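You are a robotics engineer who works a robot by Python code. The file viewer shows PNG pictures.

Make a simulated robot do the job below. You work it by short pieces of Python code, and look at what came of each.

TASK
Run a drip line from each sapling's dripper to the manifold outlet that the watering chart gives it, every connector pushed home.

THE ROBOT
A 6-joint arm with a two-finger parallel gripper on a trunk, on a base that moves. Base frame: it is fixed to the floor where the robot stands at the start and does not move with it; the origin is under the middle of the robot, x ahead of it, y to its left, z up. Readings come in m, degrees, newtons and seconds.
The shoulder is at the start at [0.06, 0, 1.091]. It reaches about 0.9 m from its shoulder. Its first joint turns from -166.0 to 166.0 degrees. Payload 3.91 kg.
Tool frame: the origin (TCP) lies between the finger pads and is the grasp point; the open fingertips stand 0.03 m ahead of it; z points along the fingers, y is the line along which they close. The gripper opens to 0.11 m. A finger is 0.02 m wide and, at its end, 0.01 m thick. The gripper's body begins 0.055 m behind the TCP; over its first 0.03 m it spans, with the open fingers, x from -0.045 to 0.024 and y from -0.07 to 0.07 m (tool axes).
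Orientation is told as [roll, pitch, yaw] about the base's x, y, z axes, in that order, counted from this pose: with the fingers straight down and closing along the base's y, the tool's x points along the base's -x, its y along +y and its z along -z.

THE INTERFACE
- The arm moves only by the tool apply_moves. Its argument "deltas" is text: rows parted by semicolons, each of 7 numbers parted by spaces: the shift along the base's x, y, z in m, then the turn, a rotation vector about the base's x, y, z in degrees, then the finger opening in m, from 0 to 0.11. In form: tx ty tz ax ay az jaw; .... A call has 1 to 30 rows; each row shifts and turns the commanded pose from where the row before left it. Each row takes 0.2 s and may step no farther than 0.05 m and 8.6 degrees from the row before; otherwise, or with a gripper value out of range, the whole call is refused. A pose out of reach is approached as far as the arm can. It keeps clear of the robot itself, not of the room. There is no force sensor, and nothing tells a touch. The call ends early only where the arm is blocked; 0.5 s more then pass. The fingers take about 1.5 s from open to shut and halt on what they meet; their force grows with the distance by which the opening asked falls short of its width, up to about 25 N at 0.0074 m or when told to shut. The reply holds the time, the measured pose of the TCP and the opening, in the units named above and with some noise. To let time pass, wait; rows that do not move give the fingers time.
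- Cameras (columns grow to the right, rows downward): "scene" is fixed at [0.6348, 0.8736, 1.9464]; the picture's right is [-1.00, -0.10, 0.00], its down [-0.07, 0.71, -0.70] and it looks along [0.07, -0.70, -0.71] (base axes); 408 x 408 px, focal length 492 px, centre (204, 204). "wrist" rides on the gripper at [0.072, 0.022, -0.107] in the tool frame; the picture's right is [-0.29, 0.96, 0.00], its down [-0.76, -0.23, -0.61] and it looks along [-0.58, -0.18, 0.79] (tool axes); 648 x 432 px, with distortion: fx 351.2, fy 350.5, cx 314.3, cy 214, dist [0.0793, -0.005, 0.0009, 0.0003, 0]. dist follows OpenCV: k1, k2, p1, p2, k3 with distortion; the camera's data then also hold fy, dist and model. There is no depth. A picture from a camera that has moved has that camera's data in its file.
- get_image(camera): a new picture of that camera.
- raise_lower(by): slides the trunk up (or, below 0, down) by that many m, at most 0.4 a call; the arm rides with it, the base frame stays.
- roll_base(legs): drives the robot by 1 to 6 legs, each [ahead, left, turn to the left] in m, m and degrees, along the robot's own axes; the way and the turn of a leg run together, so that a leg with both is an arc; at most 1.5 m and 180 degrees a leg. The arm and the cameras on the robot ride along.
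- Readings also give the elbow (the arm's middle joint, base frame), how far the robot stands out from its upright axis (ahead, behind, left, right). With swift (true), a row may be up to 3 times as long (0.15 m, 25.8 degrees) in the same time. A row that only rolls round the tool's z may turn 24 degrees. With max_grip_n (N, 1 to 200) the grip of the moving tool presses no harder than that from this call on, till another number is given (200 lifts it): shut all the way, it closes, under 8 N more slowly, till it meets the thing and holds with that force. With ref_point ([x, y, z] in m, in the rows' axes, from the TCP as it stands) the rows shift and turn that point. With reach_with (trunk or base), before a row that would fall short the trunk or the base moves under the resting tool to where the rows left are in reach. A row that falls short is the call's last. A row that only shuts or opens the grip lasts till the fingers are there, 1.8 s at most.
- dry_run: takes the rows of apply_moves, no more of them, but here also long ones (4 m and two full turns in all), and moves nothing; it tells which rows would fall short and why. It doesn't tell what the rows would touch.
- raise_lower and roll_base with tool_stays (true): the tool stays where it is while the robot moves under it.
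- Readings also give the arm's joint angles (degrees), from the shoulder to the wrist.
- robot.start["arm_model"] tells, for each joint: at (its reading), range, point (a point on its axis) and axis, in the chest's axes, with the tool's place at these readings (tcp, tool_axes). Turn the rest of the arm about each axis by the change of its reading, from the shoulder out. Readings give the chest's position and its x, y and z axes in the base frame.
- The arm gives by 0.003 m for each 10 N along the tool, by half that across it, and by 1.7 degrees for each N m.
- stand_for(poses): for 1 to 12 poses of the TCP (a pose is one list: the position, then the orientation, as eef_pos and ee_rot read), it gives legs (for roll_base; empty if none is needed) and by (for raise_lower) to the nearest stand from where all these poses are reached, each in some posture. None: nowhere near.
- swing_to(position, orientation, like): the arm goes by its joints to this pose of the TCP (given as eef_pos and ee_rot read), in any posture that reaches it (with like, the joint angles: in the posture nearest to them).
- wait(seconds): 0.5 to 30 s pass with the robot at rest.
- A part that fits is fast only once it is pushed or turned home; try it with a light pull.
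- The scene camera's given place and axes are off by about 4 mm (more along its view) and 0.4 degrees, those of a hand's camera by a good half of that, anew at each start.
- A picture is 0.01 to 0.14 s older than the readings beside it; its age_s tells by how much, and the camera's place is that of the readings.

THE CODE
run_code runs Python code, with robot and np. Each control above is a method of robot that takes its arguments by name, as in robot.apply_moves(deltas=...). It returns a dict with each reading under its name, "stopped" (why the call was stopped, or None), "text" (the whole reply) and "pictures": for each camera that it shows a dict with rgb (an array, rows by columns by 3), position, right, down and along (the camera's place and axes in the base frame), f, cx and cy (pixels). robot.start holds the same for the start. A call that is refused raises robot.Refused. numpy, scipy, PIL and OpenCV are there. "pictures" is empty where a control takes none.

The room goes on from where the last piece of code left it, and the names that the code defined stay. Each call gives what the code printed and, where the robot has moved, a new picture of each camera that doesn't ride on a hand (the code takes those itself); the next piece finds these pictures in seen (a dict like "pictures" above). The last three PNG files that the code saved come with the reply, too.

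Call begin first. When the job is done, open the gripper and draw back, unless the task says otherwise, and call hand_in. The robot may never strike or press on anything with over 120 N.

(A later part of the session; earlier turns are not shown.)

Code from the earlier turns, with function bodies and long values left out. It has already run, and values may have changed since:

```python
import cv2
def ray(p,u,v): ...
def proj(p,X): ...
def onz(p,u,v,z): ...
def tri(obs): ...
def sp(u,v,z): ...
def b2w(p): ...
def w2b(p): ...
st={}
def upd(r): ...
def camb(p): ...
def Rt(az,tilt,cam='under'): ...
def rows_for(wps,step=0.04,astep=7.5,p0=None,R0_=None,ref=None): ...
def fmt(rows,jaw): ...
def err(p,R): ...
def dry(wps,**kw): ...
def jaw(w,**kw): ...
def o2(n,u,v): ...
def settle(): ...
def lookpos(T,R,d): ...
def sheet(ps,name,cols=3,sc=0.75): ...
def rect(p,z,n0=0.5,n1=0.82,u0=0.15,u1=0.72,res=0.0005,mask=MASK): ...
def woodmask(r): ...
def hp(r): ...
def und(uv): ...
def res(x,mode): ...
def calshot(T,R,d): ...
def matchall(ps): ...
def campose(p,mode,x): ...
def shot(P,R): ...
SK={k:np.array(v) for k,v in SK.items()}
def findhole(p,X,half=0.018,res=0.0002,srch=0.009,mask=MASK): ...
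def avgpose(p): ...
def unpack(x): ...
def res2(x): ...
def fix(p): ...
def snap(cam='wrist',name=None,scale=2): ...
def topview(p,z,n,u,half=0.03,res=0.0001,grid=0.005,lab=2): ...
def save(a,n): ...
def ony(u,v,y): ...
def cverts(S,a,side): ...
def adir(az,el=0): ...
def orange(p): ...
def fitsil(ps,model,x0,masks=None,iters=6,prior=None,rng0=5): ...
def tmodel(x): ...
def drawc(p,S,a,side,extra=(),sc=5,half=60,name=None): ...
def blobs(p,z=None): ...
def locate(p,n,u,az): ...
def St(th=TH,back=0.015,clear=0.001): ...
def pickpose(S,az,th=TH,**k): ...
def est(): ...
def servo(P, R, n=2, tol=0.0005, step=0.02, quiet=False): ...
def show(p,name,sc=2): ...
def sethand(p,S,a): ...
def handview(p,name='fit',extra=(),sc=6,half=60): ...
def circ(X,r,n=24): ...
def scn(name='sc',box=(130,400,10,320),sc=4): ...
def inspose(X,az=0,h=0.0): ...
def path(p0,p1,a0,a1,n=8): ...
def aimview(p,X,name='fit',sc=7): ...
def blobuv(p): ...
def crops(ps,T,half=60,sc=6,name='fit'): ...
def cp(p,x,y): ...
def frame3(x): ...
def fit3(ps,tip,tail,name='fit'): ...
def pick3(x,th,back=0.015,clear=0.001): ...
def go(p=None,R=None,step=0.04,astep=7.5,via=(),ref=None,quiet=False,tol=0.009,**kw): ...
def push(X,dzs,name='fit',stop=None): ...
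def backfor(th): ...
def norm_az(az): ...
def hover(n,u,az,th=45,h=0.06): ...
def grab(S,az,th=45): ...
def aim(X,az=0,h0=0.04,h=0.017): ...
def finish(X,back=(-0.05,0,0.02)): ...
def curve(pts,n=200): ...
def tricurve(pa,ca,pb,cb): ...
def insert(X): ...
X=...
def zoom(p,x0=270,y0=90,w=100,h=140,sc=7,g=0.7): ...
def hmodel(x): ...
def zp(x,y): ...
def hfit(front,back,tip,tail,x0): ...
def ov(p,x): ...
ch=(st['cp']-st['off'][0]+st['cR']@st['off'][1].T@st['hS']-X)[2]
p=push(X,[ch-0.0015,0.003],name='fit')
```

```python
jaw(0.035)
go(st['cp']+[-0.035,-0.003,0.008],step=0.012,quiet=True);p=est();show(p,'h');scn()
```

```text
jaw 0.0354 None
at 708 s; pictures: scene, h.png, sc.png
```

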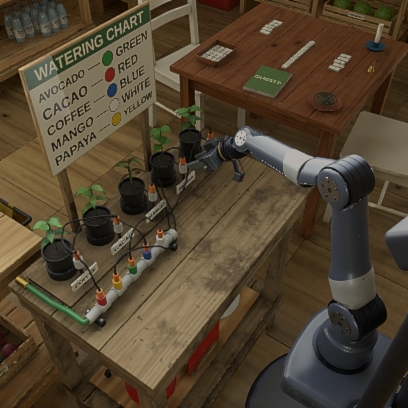

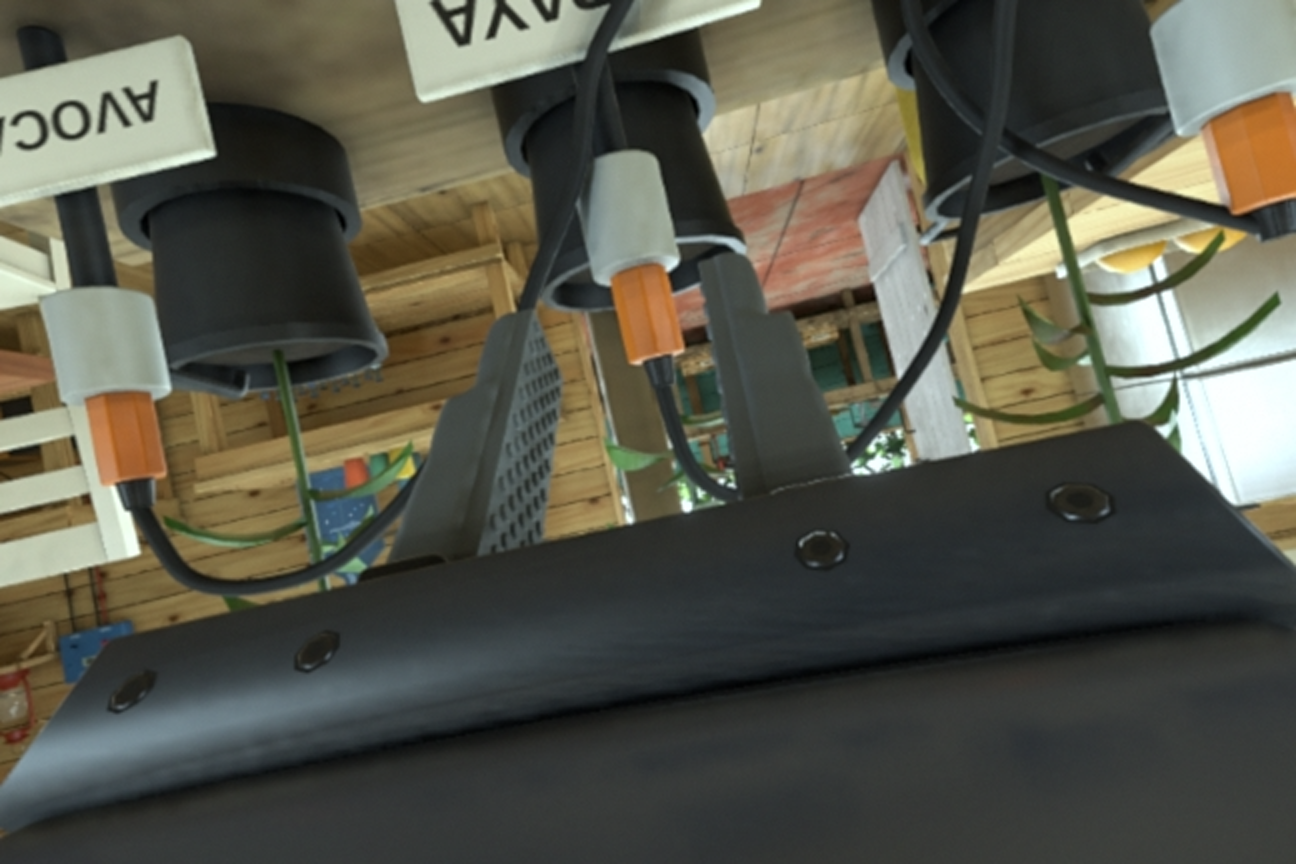

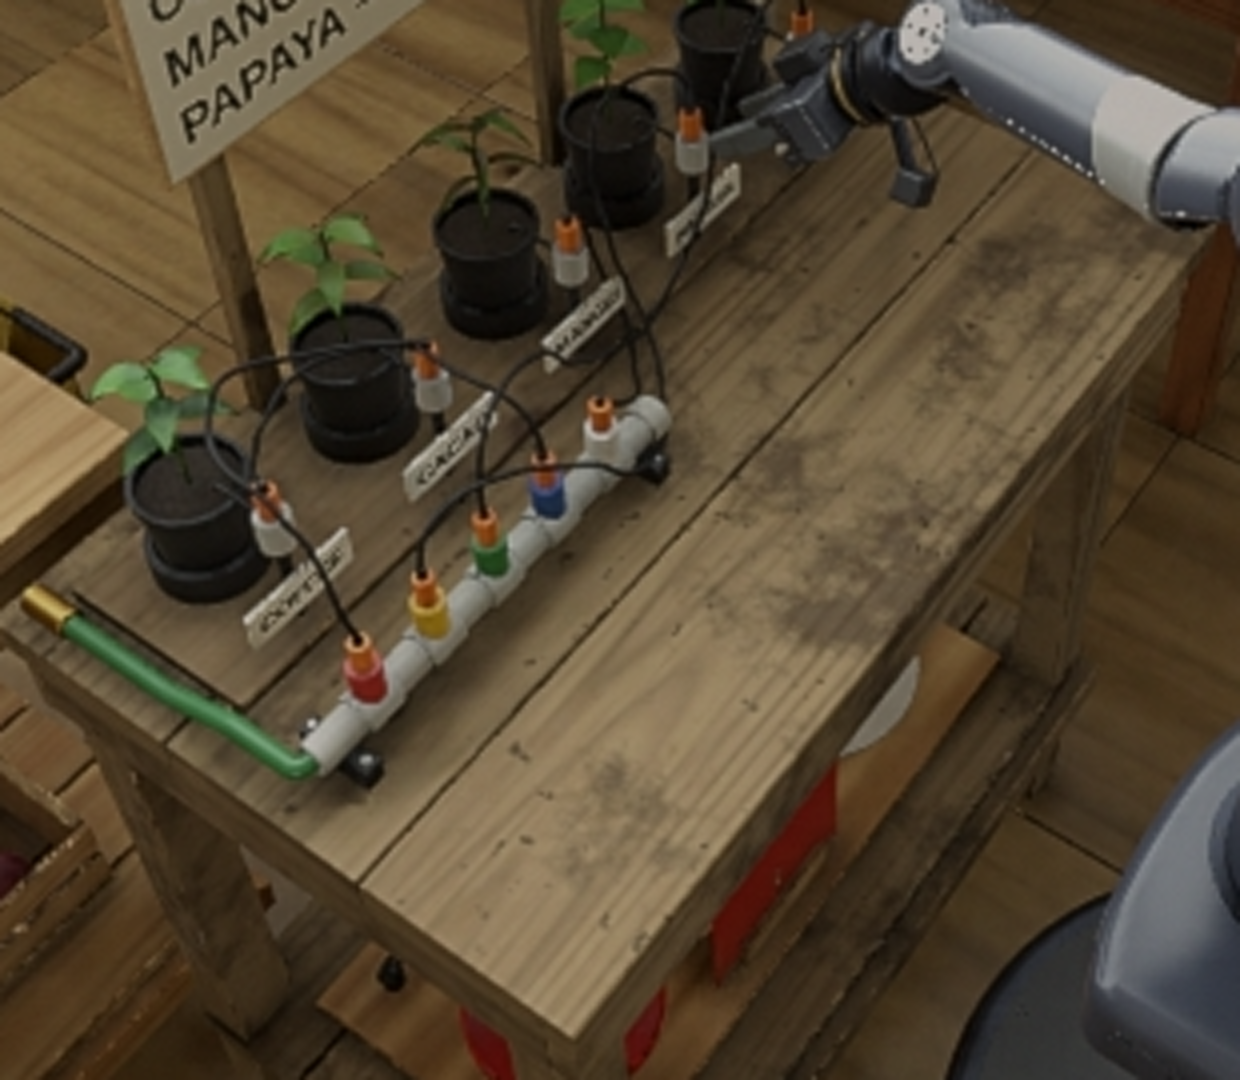

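```python
go(st['cp']+[-0.06,0,0.01],step=0.02,quiet=True)
R=Rt(0,48)
wps=[((0.655,0.09,1.0),R),((0.655,0.24,1.0),R),((0.64,0.40,1.0),R),((0.63,0.55,1.0),R)]
print(dry(wps))
V={}
go(*wps[0],step=0.025);V[0]=est()
go(*wps[1],step=0.025);V[1]=est()
def crop(p,P,half=26,sc=7):
    c=proj(p,np.array(P))[0].round().astype(int)
    a=np.pad(p['rgb'],((half,half),(half,half),(0,0)))
    if not(0<=c[0]<648 and 0<=c[1]<432): return np.zeros((2*half*sc,2*half*sc,3),'u1')
    im=a[c[1]:c[1]+2*half,c[0]:c[0]+2*half][::-1,::-1]
    im=cv2.resize(im,None,fx=sc,fy=sc,interpolation=cv2.INTER_CUBIC)
    return (255*(im/255.)**0.8).astype('u1')
save(cv2.resize(V[0]['rgb'][::-1,::-1],None,fx=2,fy=2,interpolation=cv2.INTER_CUBIC),'v0')
save(cv2.resize(V[1]['rgb'][::-1,::-1],None,fx=2,fy=2,interpolation=cv2.INTER_CUBIC),'v1')
print(list(SK))
save(np.hstack([crop(V[1],SK['mango']),crop(V[1],SK['papaya']),crop(V[0],SK['papaya']),crop(V[0],SK['avocado'])]),'c')
```

```text
every row is in reach
at [0.6523 0.0875 1.0028] cmd-meas [ 2.7  2.5 -2.8] [-0.9  0.3  0.5] w 0.0354 q [35.0, 15.3, 0.0, 89.0, 41.3, 41.1, -57.7]
at [0.6508 0.2388 1.0032] cmd-meas [ 4.2  1.2 -3.2] [-0.8  0.3  0.7] w 0.0354 q [12.5, 5.5, 0.0, 99.9, 20.3, 28.5, -25.5]
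['red', 'yel', 'grn', 'blu', 'wht', 'coffee', 'cacao', 'mango', 'papaya', 'avocado']
at 713 s; pictures: scene, v0.png, v1.png, c.png
```

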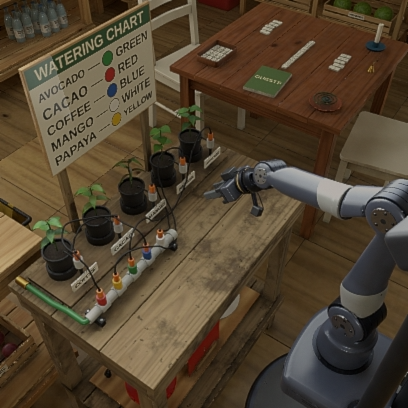

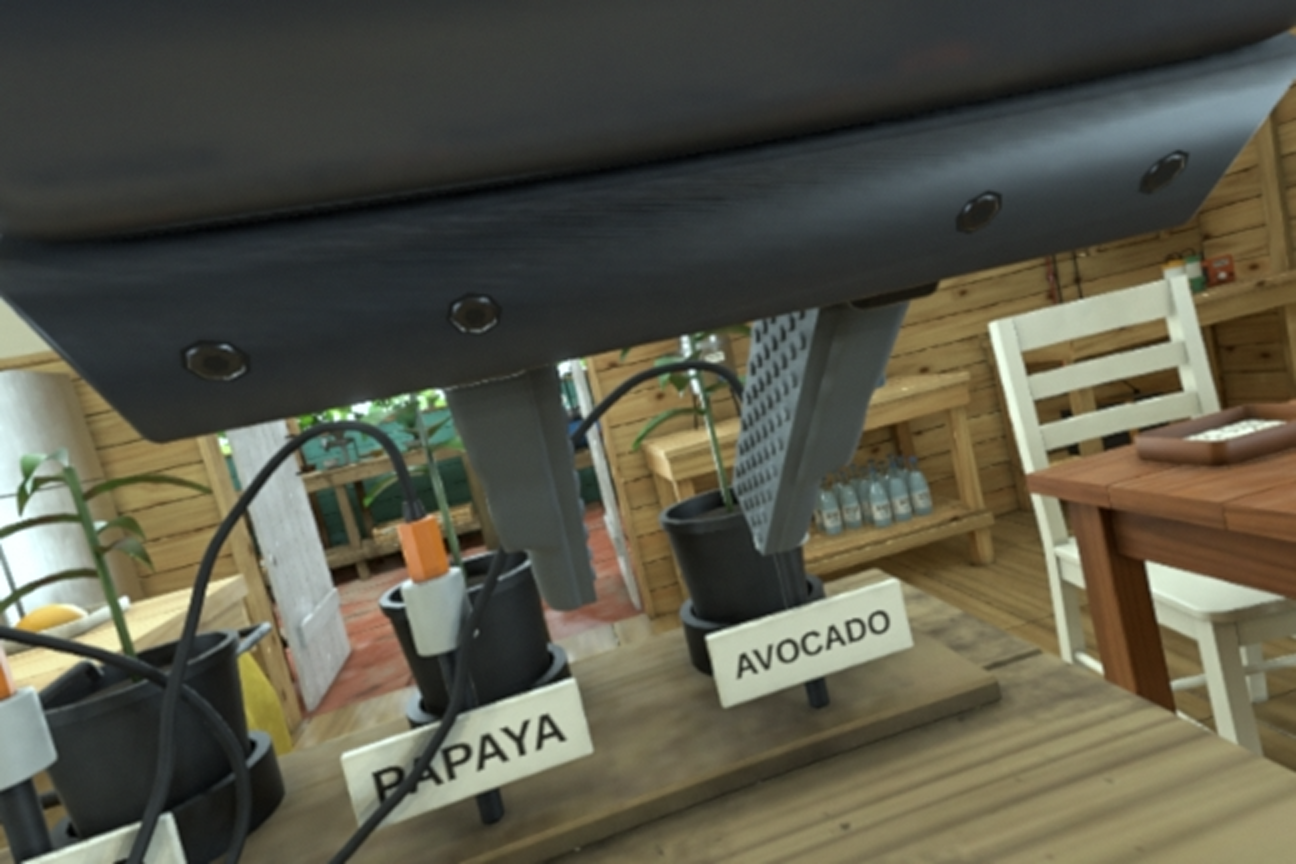

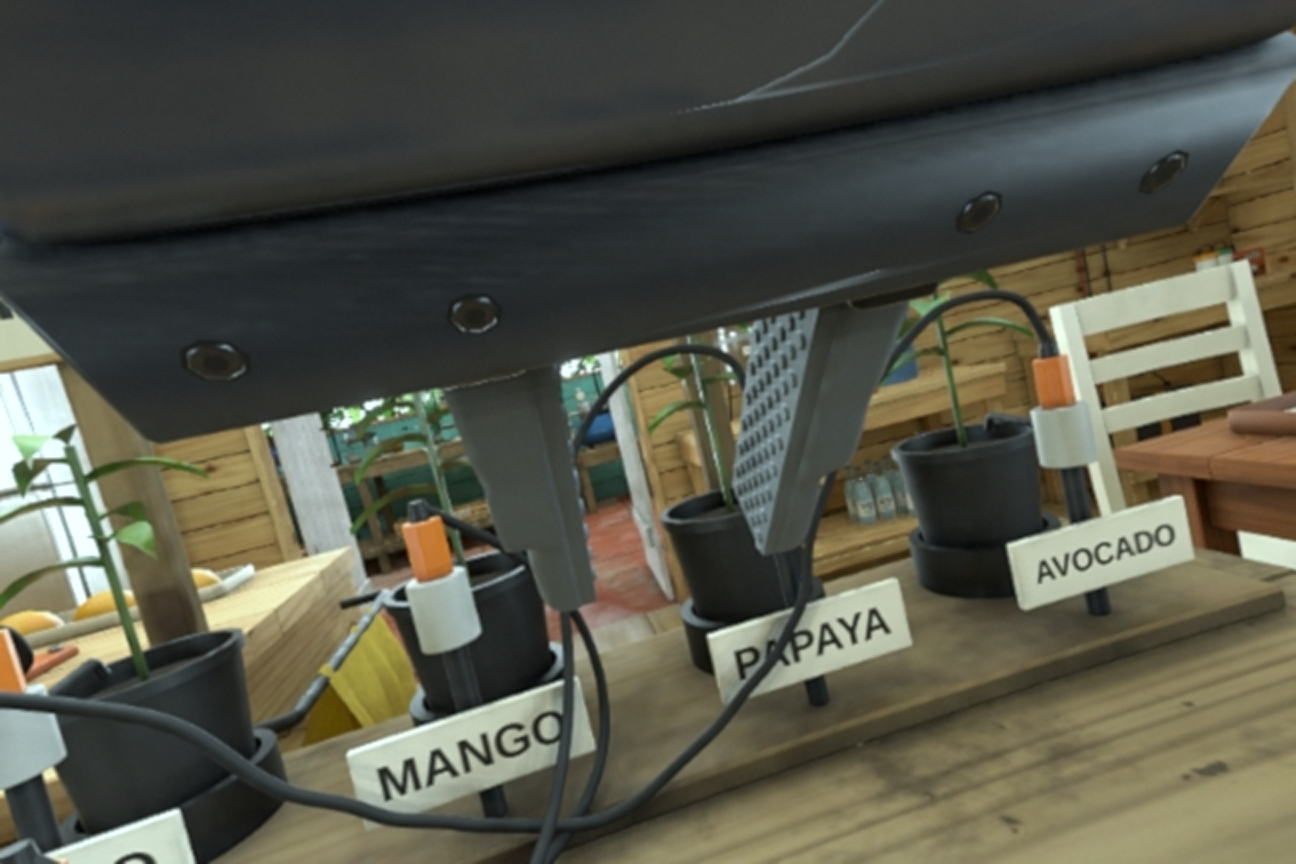

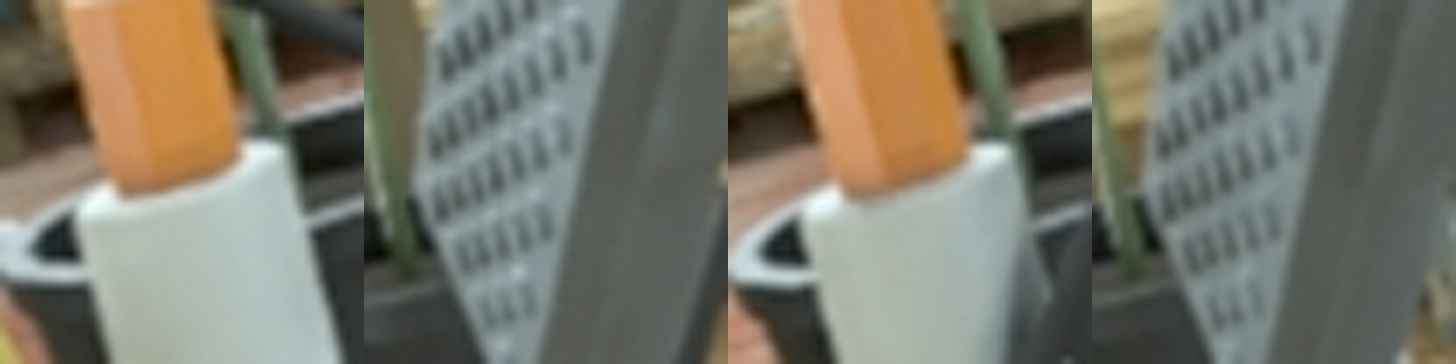

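```python
R=Rt(0,45)
wps=[((0.59,0.26,1.01),R),((0.585,0.39,1.0),R),((0.585,0.54,1.0),R)]
print(dry(wps))
go(*wps[0],step=0.025);go(*wps[1],step=0.025);V[2]=est()
go(*wps[2],step=0.025);V[3]=est()
for i in (2,3): save(cv2.resize(V[i]['rgb'][::-1,::-1],None,fx=2,fy=2,interpolation=cv2.INTER_CUBIC),'v%d'%i)
save(np.vstack([np.hstack([crop(V[3],SK[k],sc=5) for k in ('red','yel','grn','blu','wht')]),np.hstack([crop(V[3],SK['coffee'],sc=5),crop(V[2],SK['cacao'],sc=5),crop(V[2],SK['blu'],sc=5),crop(V[2],SK['wht'],sc=5),crop(V[1],SK['avocado'],sc=5)])]),'c')
```

```text
every row is in reach
at [0.5873 0.2572 1.0137] cmd-meas [ 2.7  2.8 -3.7] [-0.8  0.1  0.8] w 0.0354 q [11.2, -5.1, 0.0, 106.2, 14.3, 35.2, -18.8]
at [0.583  0.3874 1.0029] cmd-meas [ 2.   2.6 -2.9] [-0.8  0.1  0.8] w 0.0354 q [-17.3, -4.1, 0.0, 107.2, -21.0, 34.8, 30.8]
at [0.5824 0.5379 1.002 ] cmd-meas [ 2.6  2.1 -2. ] [-0.8  0.1  0.8] w 0.0354 q [-42.4, 8.1, 0.0, 95.7, -40.3, 47.2, 63.7]
at 719 s; pictures: scene, v2.png, v3.png, c.png
```

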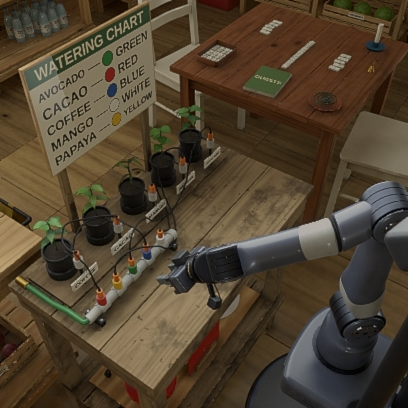

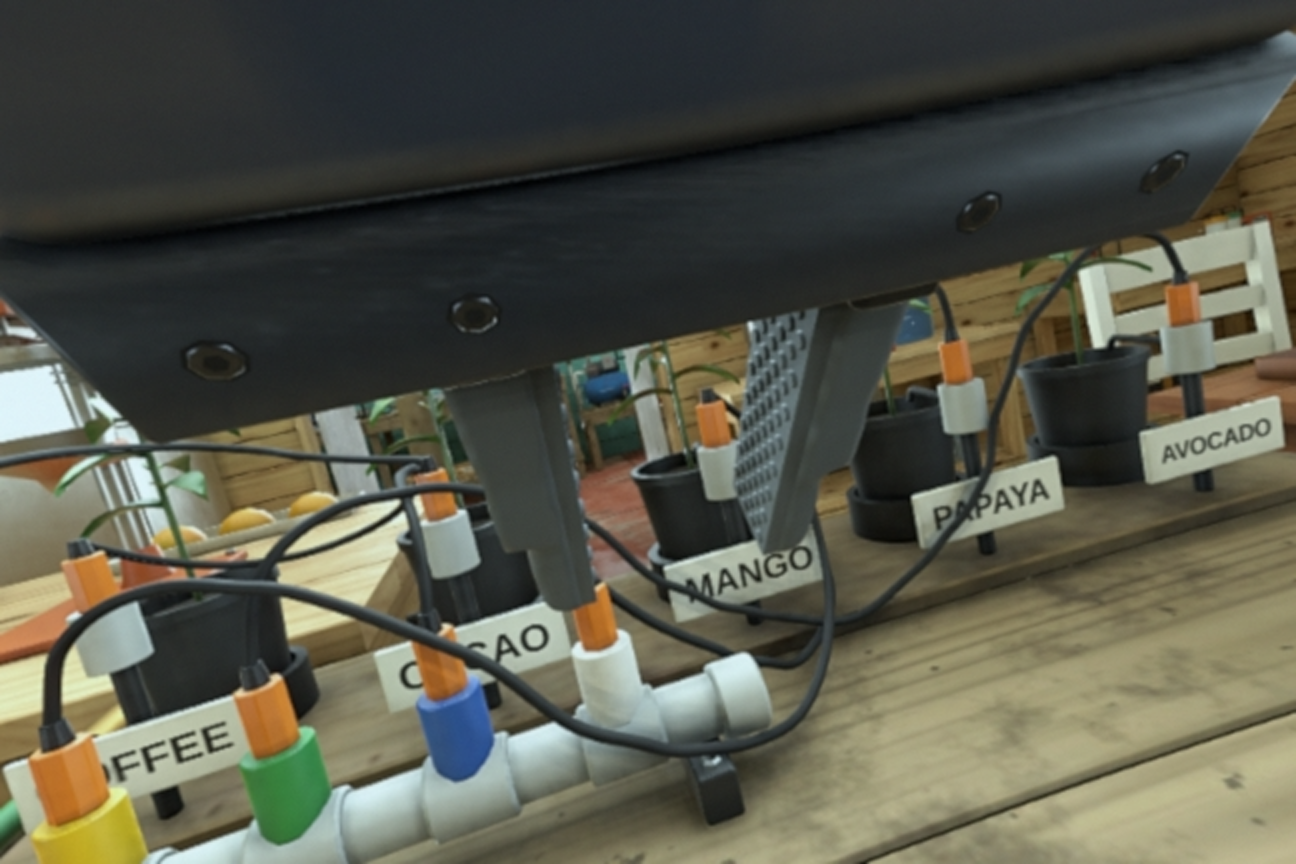

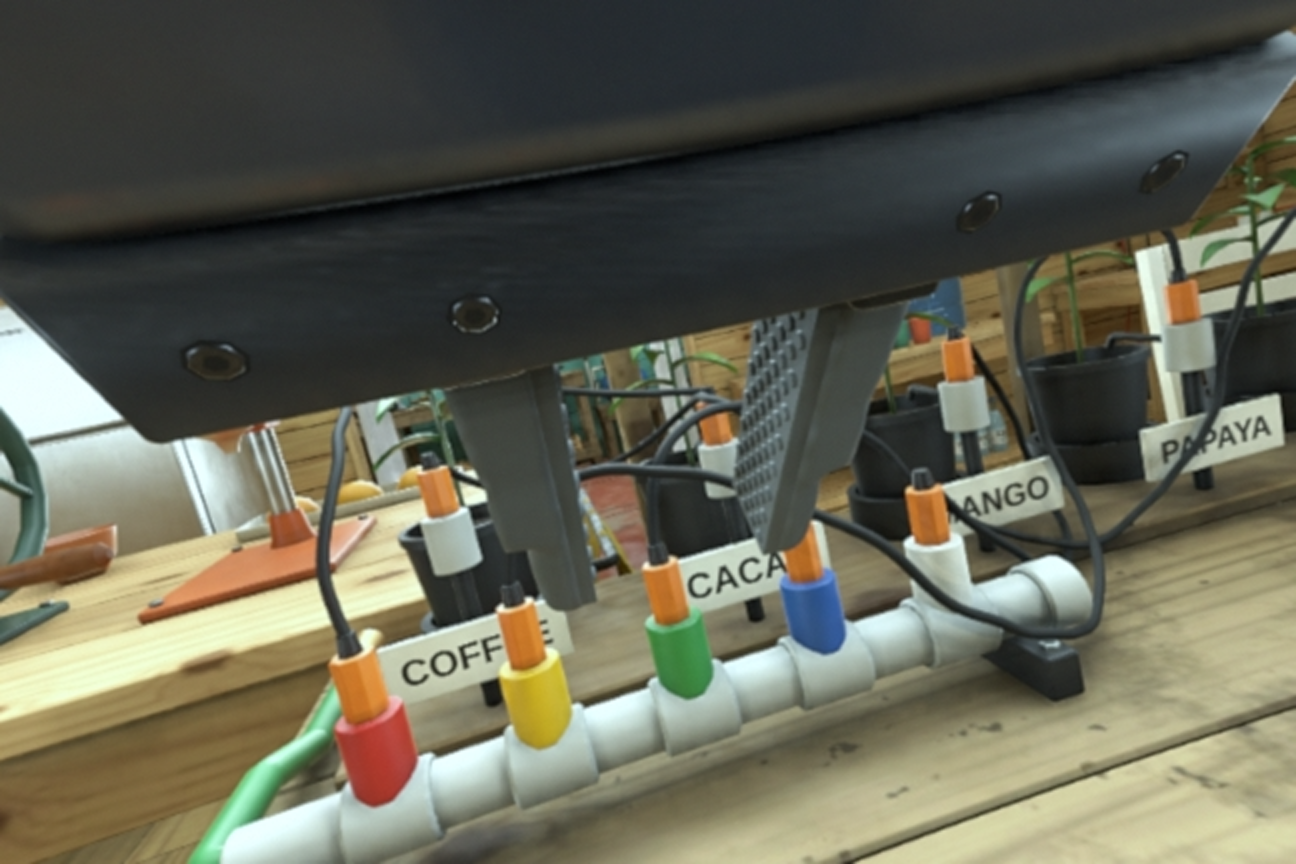

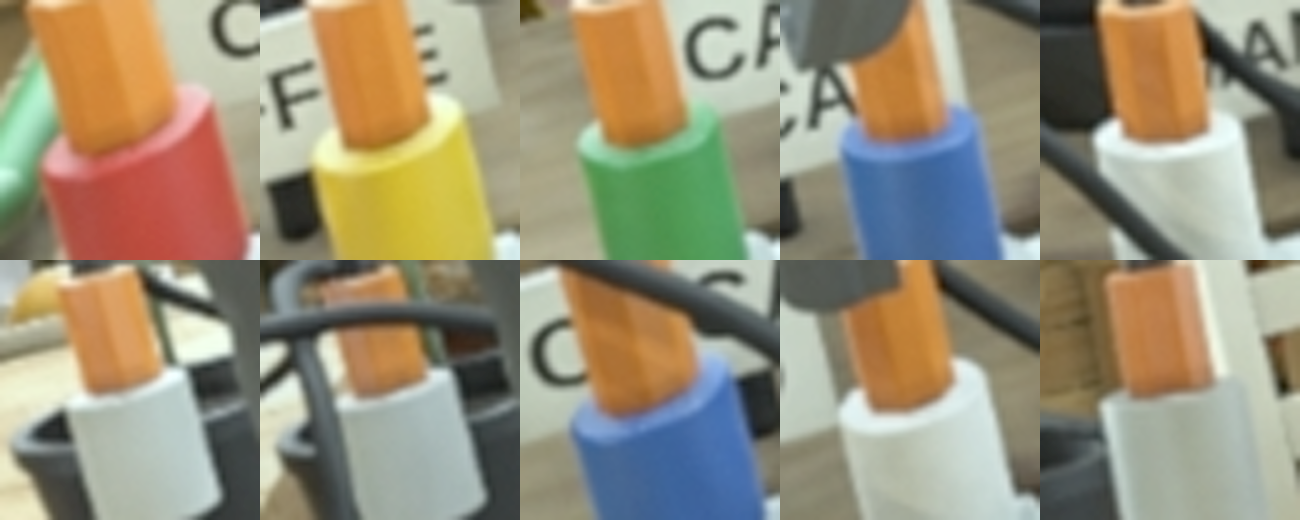

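```python
go((0.57,0.45,1.12),Rt(0,35),step=0.025)
wps=[((0.68,0.45,1.20),Rt(0,5))]
print(dry(wps));go(*wps[0],step=0.025);V[4]=est()
wps=[((0.68,0.25,1.20),Rt(0,5))]
print(dry(wps));go(*wps[0],step=0.025);V[5]=est()
for i in (4,5): save(cv2.resize(V[i]['rgb'][::-1,::-1],None,fx=2,fy=2,interpolation=cv2.INTER_CUBIC),'v%d'%i)
scn()
```

```text
at [0.5687 0.4471 1.1213] cmd-meas [ 1.3  2.9 -1.3] [-0.9  0.2  0.7] w 0.0354 q [-27.5, -1.0, 0.0, 80.1, -16.0, 69.4, 29.7]
would fall short: row 2 (row 2: joint 5 at its end (1 is at the shoulder); short by 0.026 m and 6.0 degrees; the last pose is in reach with the trunk moved by 0.1 m; with reach_with the robot looks for a place from which the rows are in reach)
SHORT; resync time_s: 722.4
eef_pos: [0.7935, 0.0676, 1.1852]
ee_rot: [0.5, -10.7, -30.3]
width: 0.0354
joint angles: [-17.7, 31.4, 0.0, 23.6, -3.3, 114.7, 16.9]
elbow: [0.4731, 0.1451, 1.2191]
out of reach, approached as far as the arm can: row 6 (row 6: joint 5 at its end (1 is at the shoulder); short by 0.023 m and 5.0 degrees)
joints allow a turn about the tool's z of: [150.0, -190.0]
trunk travel left (down, up): [-0.331, 0.259]
robot x, y, heading: [0.2588, 0.2061, -29.7]
stands out: [0.567, 0.296, 0.296, 0.296]
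chest position: [0.26, 0.2068, 0.891]
chest axes: [[0.8702, -0.4926, -0.0006], [0.4926, 0.8702, -0.0007], [0.0009, 0.0003, 1.0]]
at [0.6589 0.4473 1.1852] cmd-meas [21.1  2.7 14.8] [-0.4  5.7  0.9] w 0.0354 q [-17.7, 31.4, 0.0, 23.6, -3.3, 114.7, 16.9]
would fall short: row 1 (row 1: joint 5 at its end (1 is at the shoulder); short by 0.174 m and 5.0 degrees; the last pose is in reach with the trunk moved by 0.1 m; with reach_with the robot looks for a place from which the rows are in reach)
SHORT; resync time_s: 724.2
eef_pos: [0.7771, 0.0343, 1.1859]
ee_rot: [0.4, -10.0, -30.3]
width: 0.0354
joint angles: [-13.0, 30.3, 0.0, 25.0, -2.1, 114.8, 12.7]
elbow: [0.4615, 0.1321, 1.2227]
out of reach, approached as far as the arm can: row 2 (row 2: joint 5 at its end (1 is at the shoulder); short by 0.013 m and 1.0 degrees)
joints allow a turn about the tool's z of: [160.0, -180.0]
trunk travel left (down, up): [-0.331, 0.259]
robot x, y, heading: [0.2589, 0.2061, -29.7]
stands out: [0.57, 0.296, 0.296, 0.296]
chest position: [0.26, 0.2067, 0.891]
chest axes: [[0.8702, -0.4926, -0.0007], [0.4926, 0.8702, -0.0007], [0.0009, 0.0002, 1.0]]
at [0.6609 0.4102 1.1859] cmd-meas [  19.1 -160.2   14.1] [-0.4  5.   0.9] w 0.0354 q [-13.0, 30.3, 0.0, 25.0, -2.1, 114.8, 12.7]
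at 725 s; pictures: scene, v4.png, v5.png, sc.png
```

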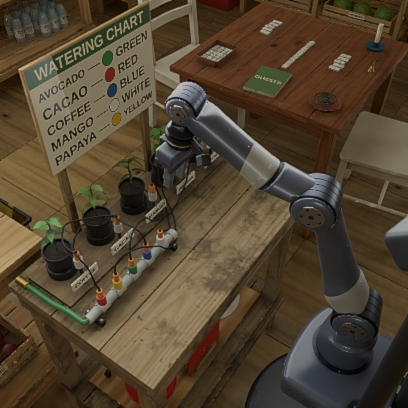

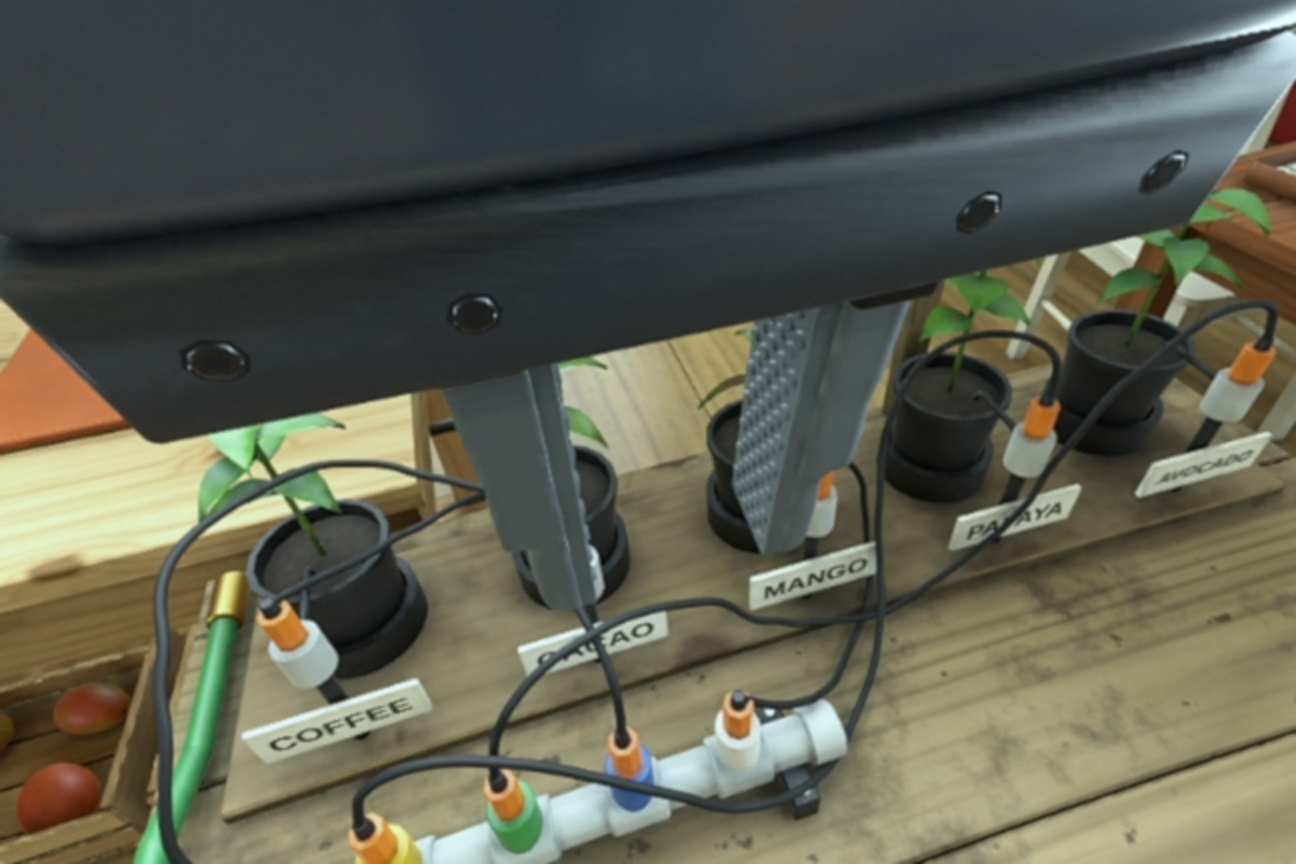

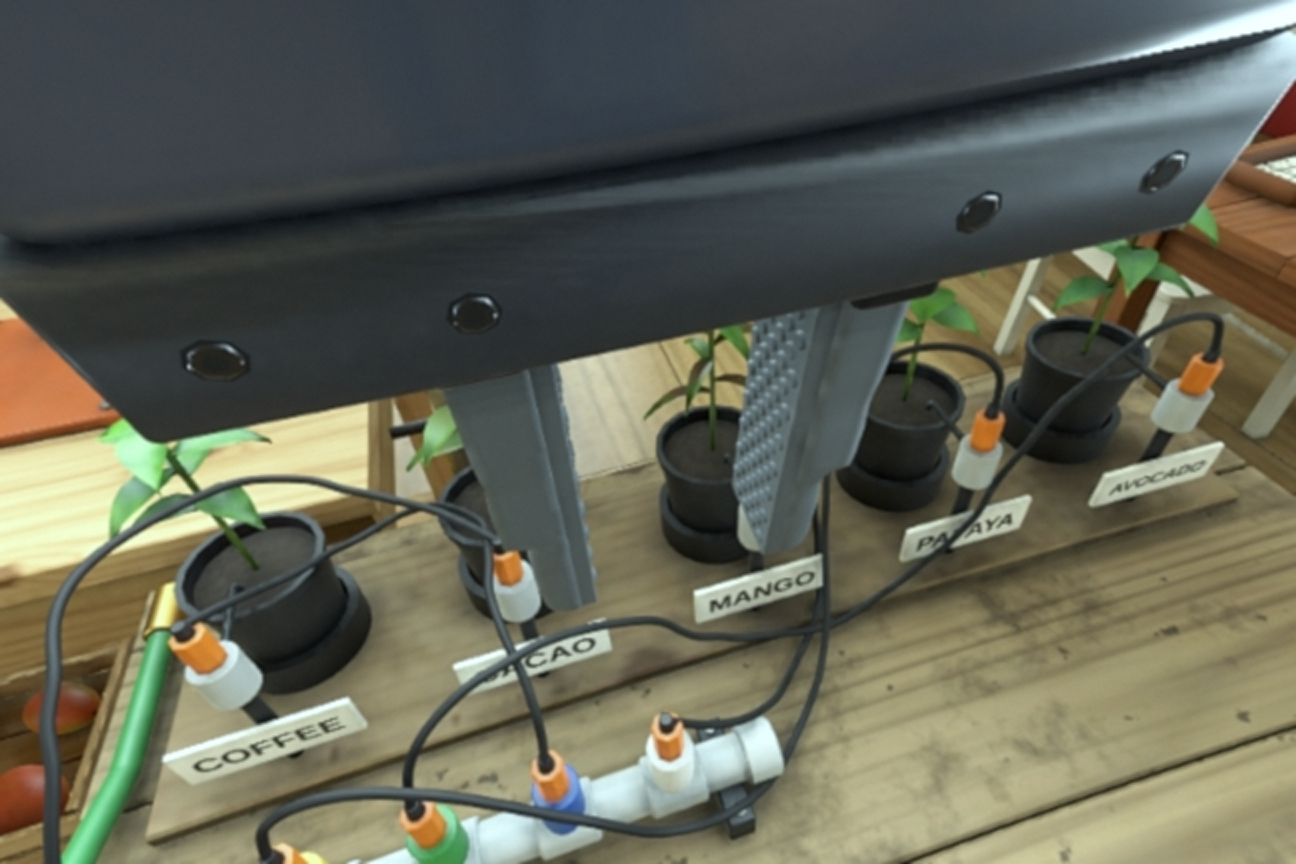

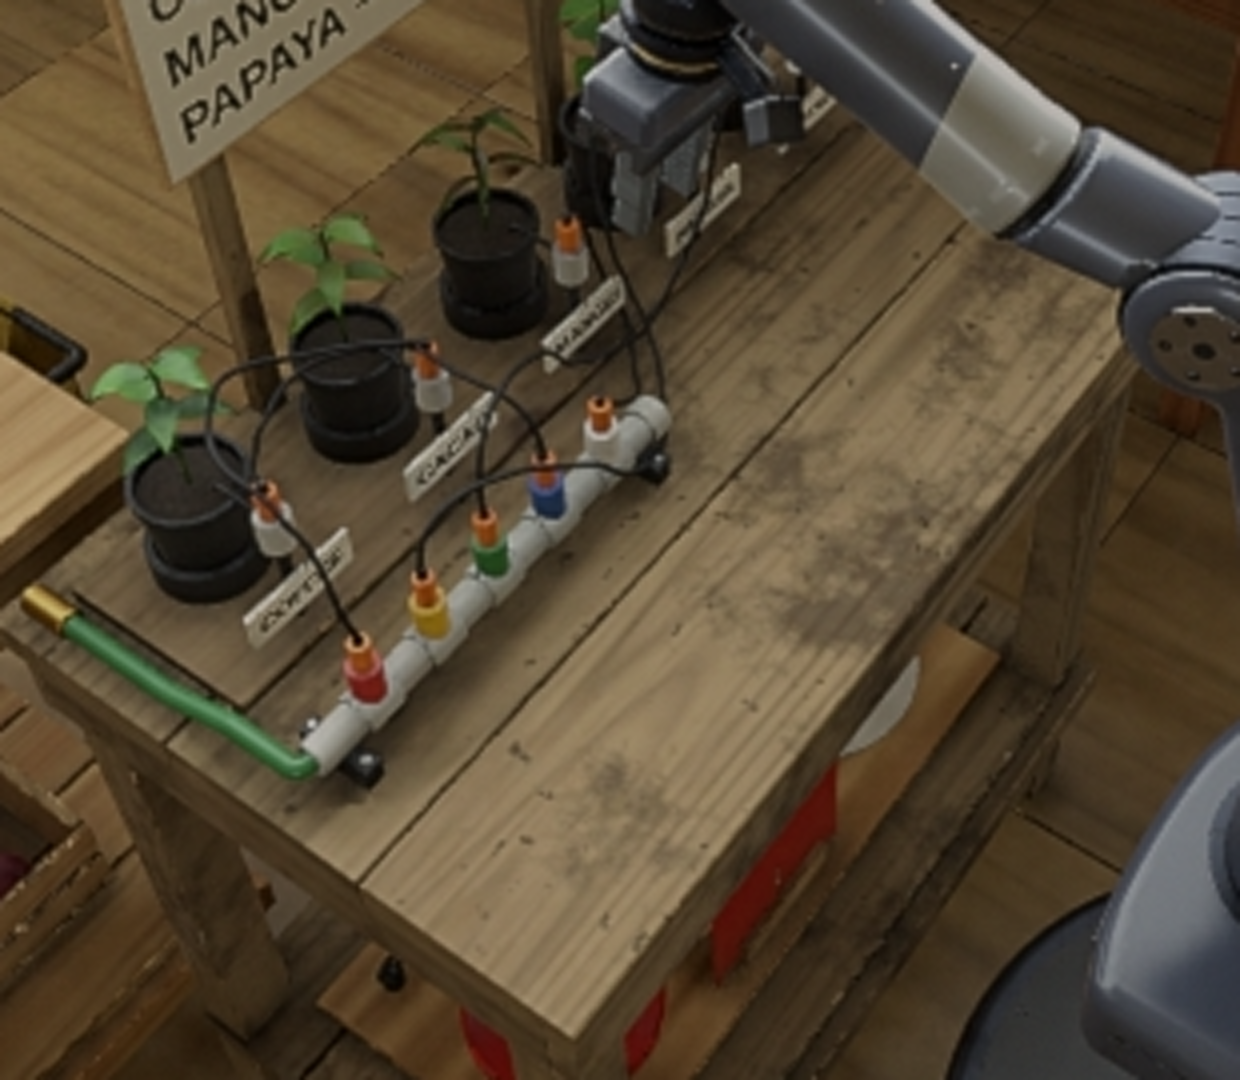

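```python
wps=[((0.60,0.38,1.16),Rt(0,30)),((0.52,0.33,1.14),Rt(0,35))]
d=dry(wps);print(d)
if d=='every row is in reach':
    go(*wps[0],step=0.02,astep=5);go(*wps[1],step=0.02,astep=5)
    jaw(0.11)
    robot.wait(seconds=3)
    p=est()
    save(cv2.resize(p['rgb'][::-1,::-1],None,fx=2,fy=2,interpolation=cv2.INTER_CUBIC),'final')
    s1=robot.get_image(camera='scene')['pictures']['scene']['rgb'];s0=robot.start['pictures']['scene']['rgb']
    f=lambda a:cv2.resize(a[0:400,0:330],None,fx=2.4,fy=2.4,interpolation=cv2.INTER_CUBIC)
    save(np.hstack([f(s0),f(s1)]),'ba')
```

```text
every row is in reach
at [0.5992 0.3792 1.1607] cmd-meas [ 0.8  0.8 -0.7] [-0.1 -0.2 -0.2] w 0.0354 q [-12.9, 3.5, 0.0, 67.5, -6.2, 79.7, 12.1]
at [0.5206 0.3301 1.1403] cmd-meas [-0.6 -0.1 -0.3] [ 0.1  0.  -0.2] w 0.0354 q [-5.6, -13.1, 0.0, 86.3, -3.2, 71.9, 5.2]
jaw 0.11 None
at 733 s; pictures: scene, final.png, ba.png
```

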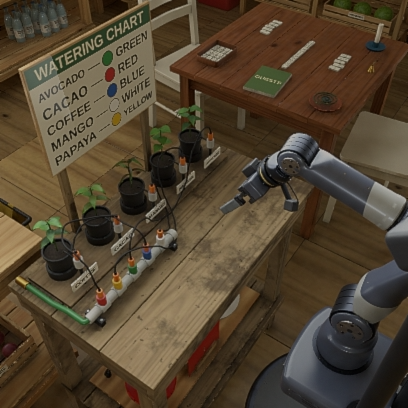

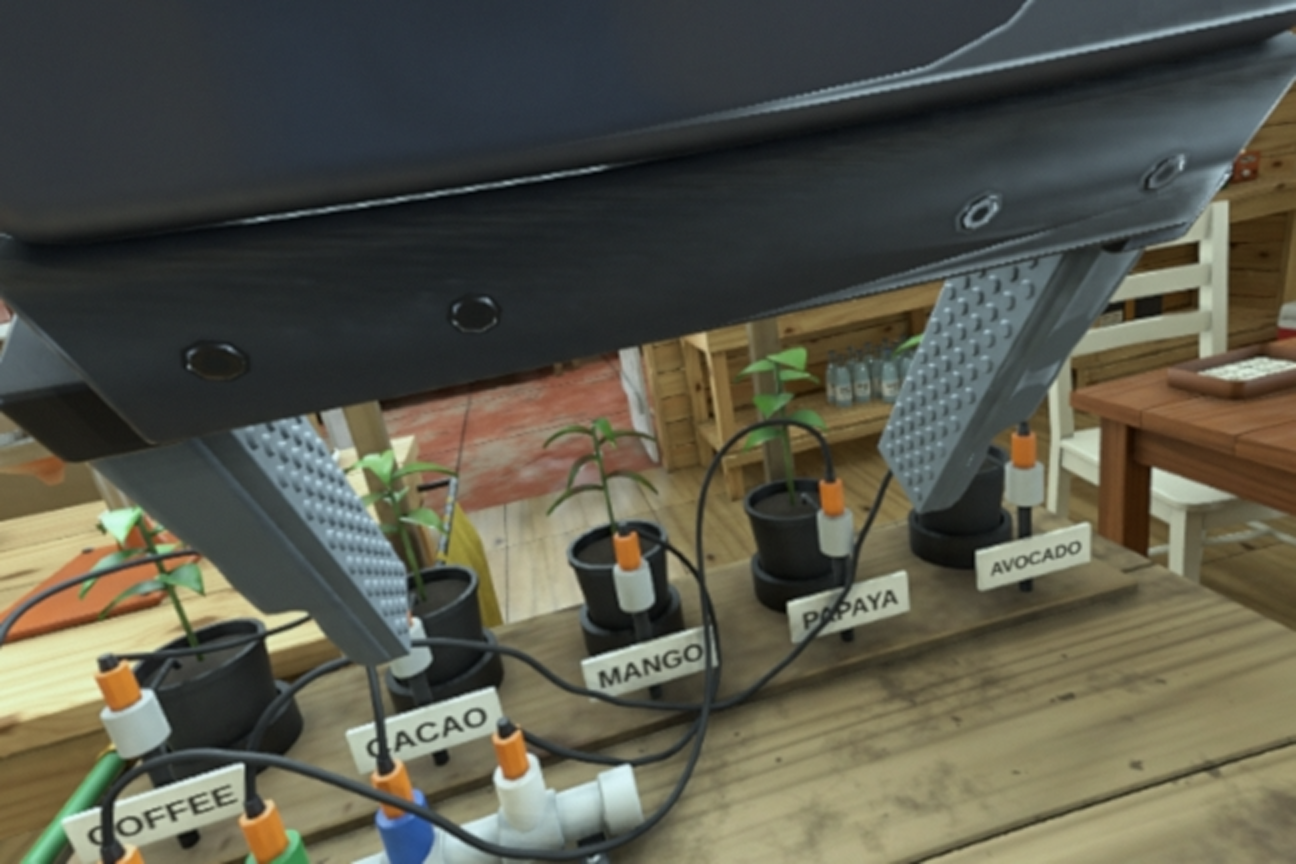

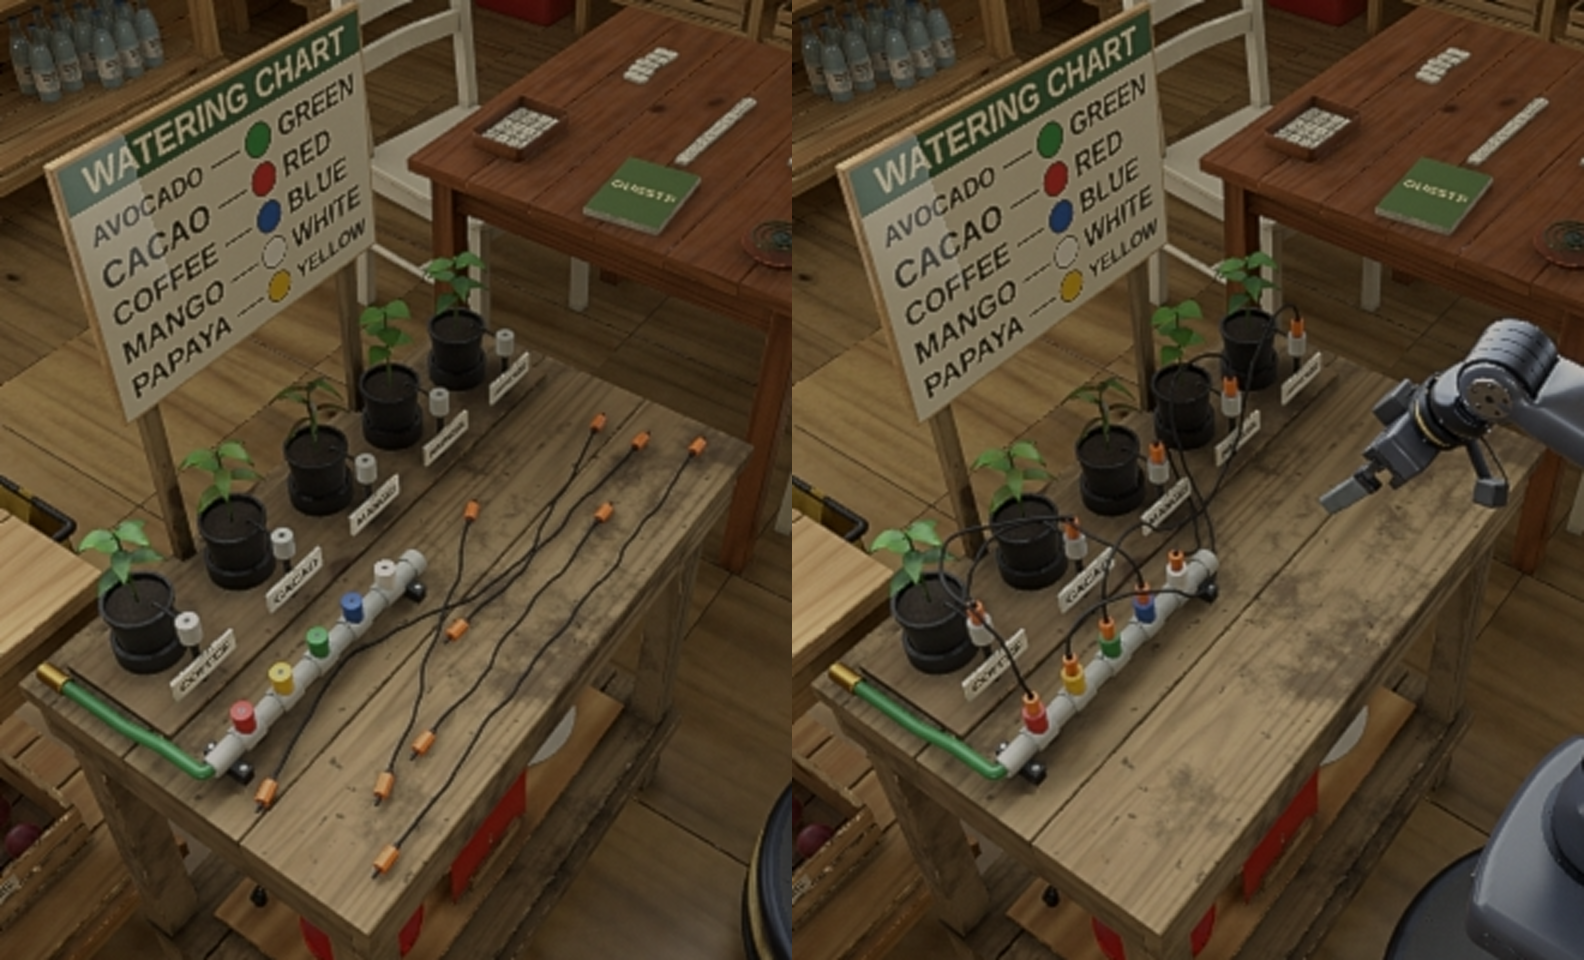

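Request:
hand_in()

```text
Handed in.
```

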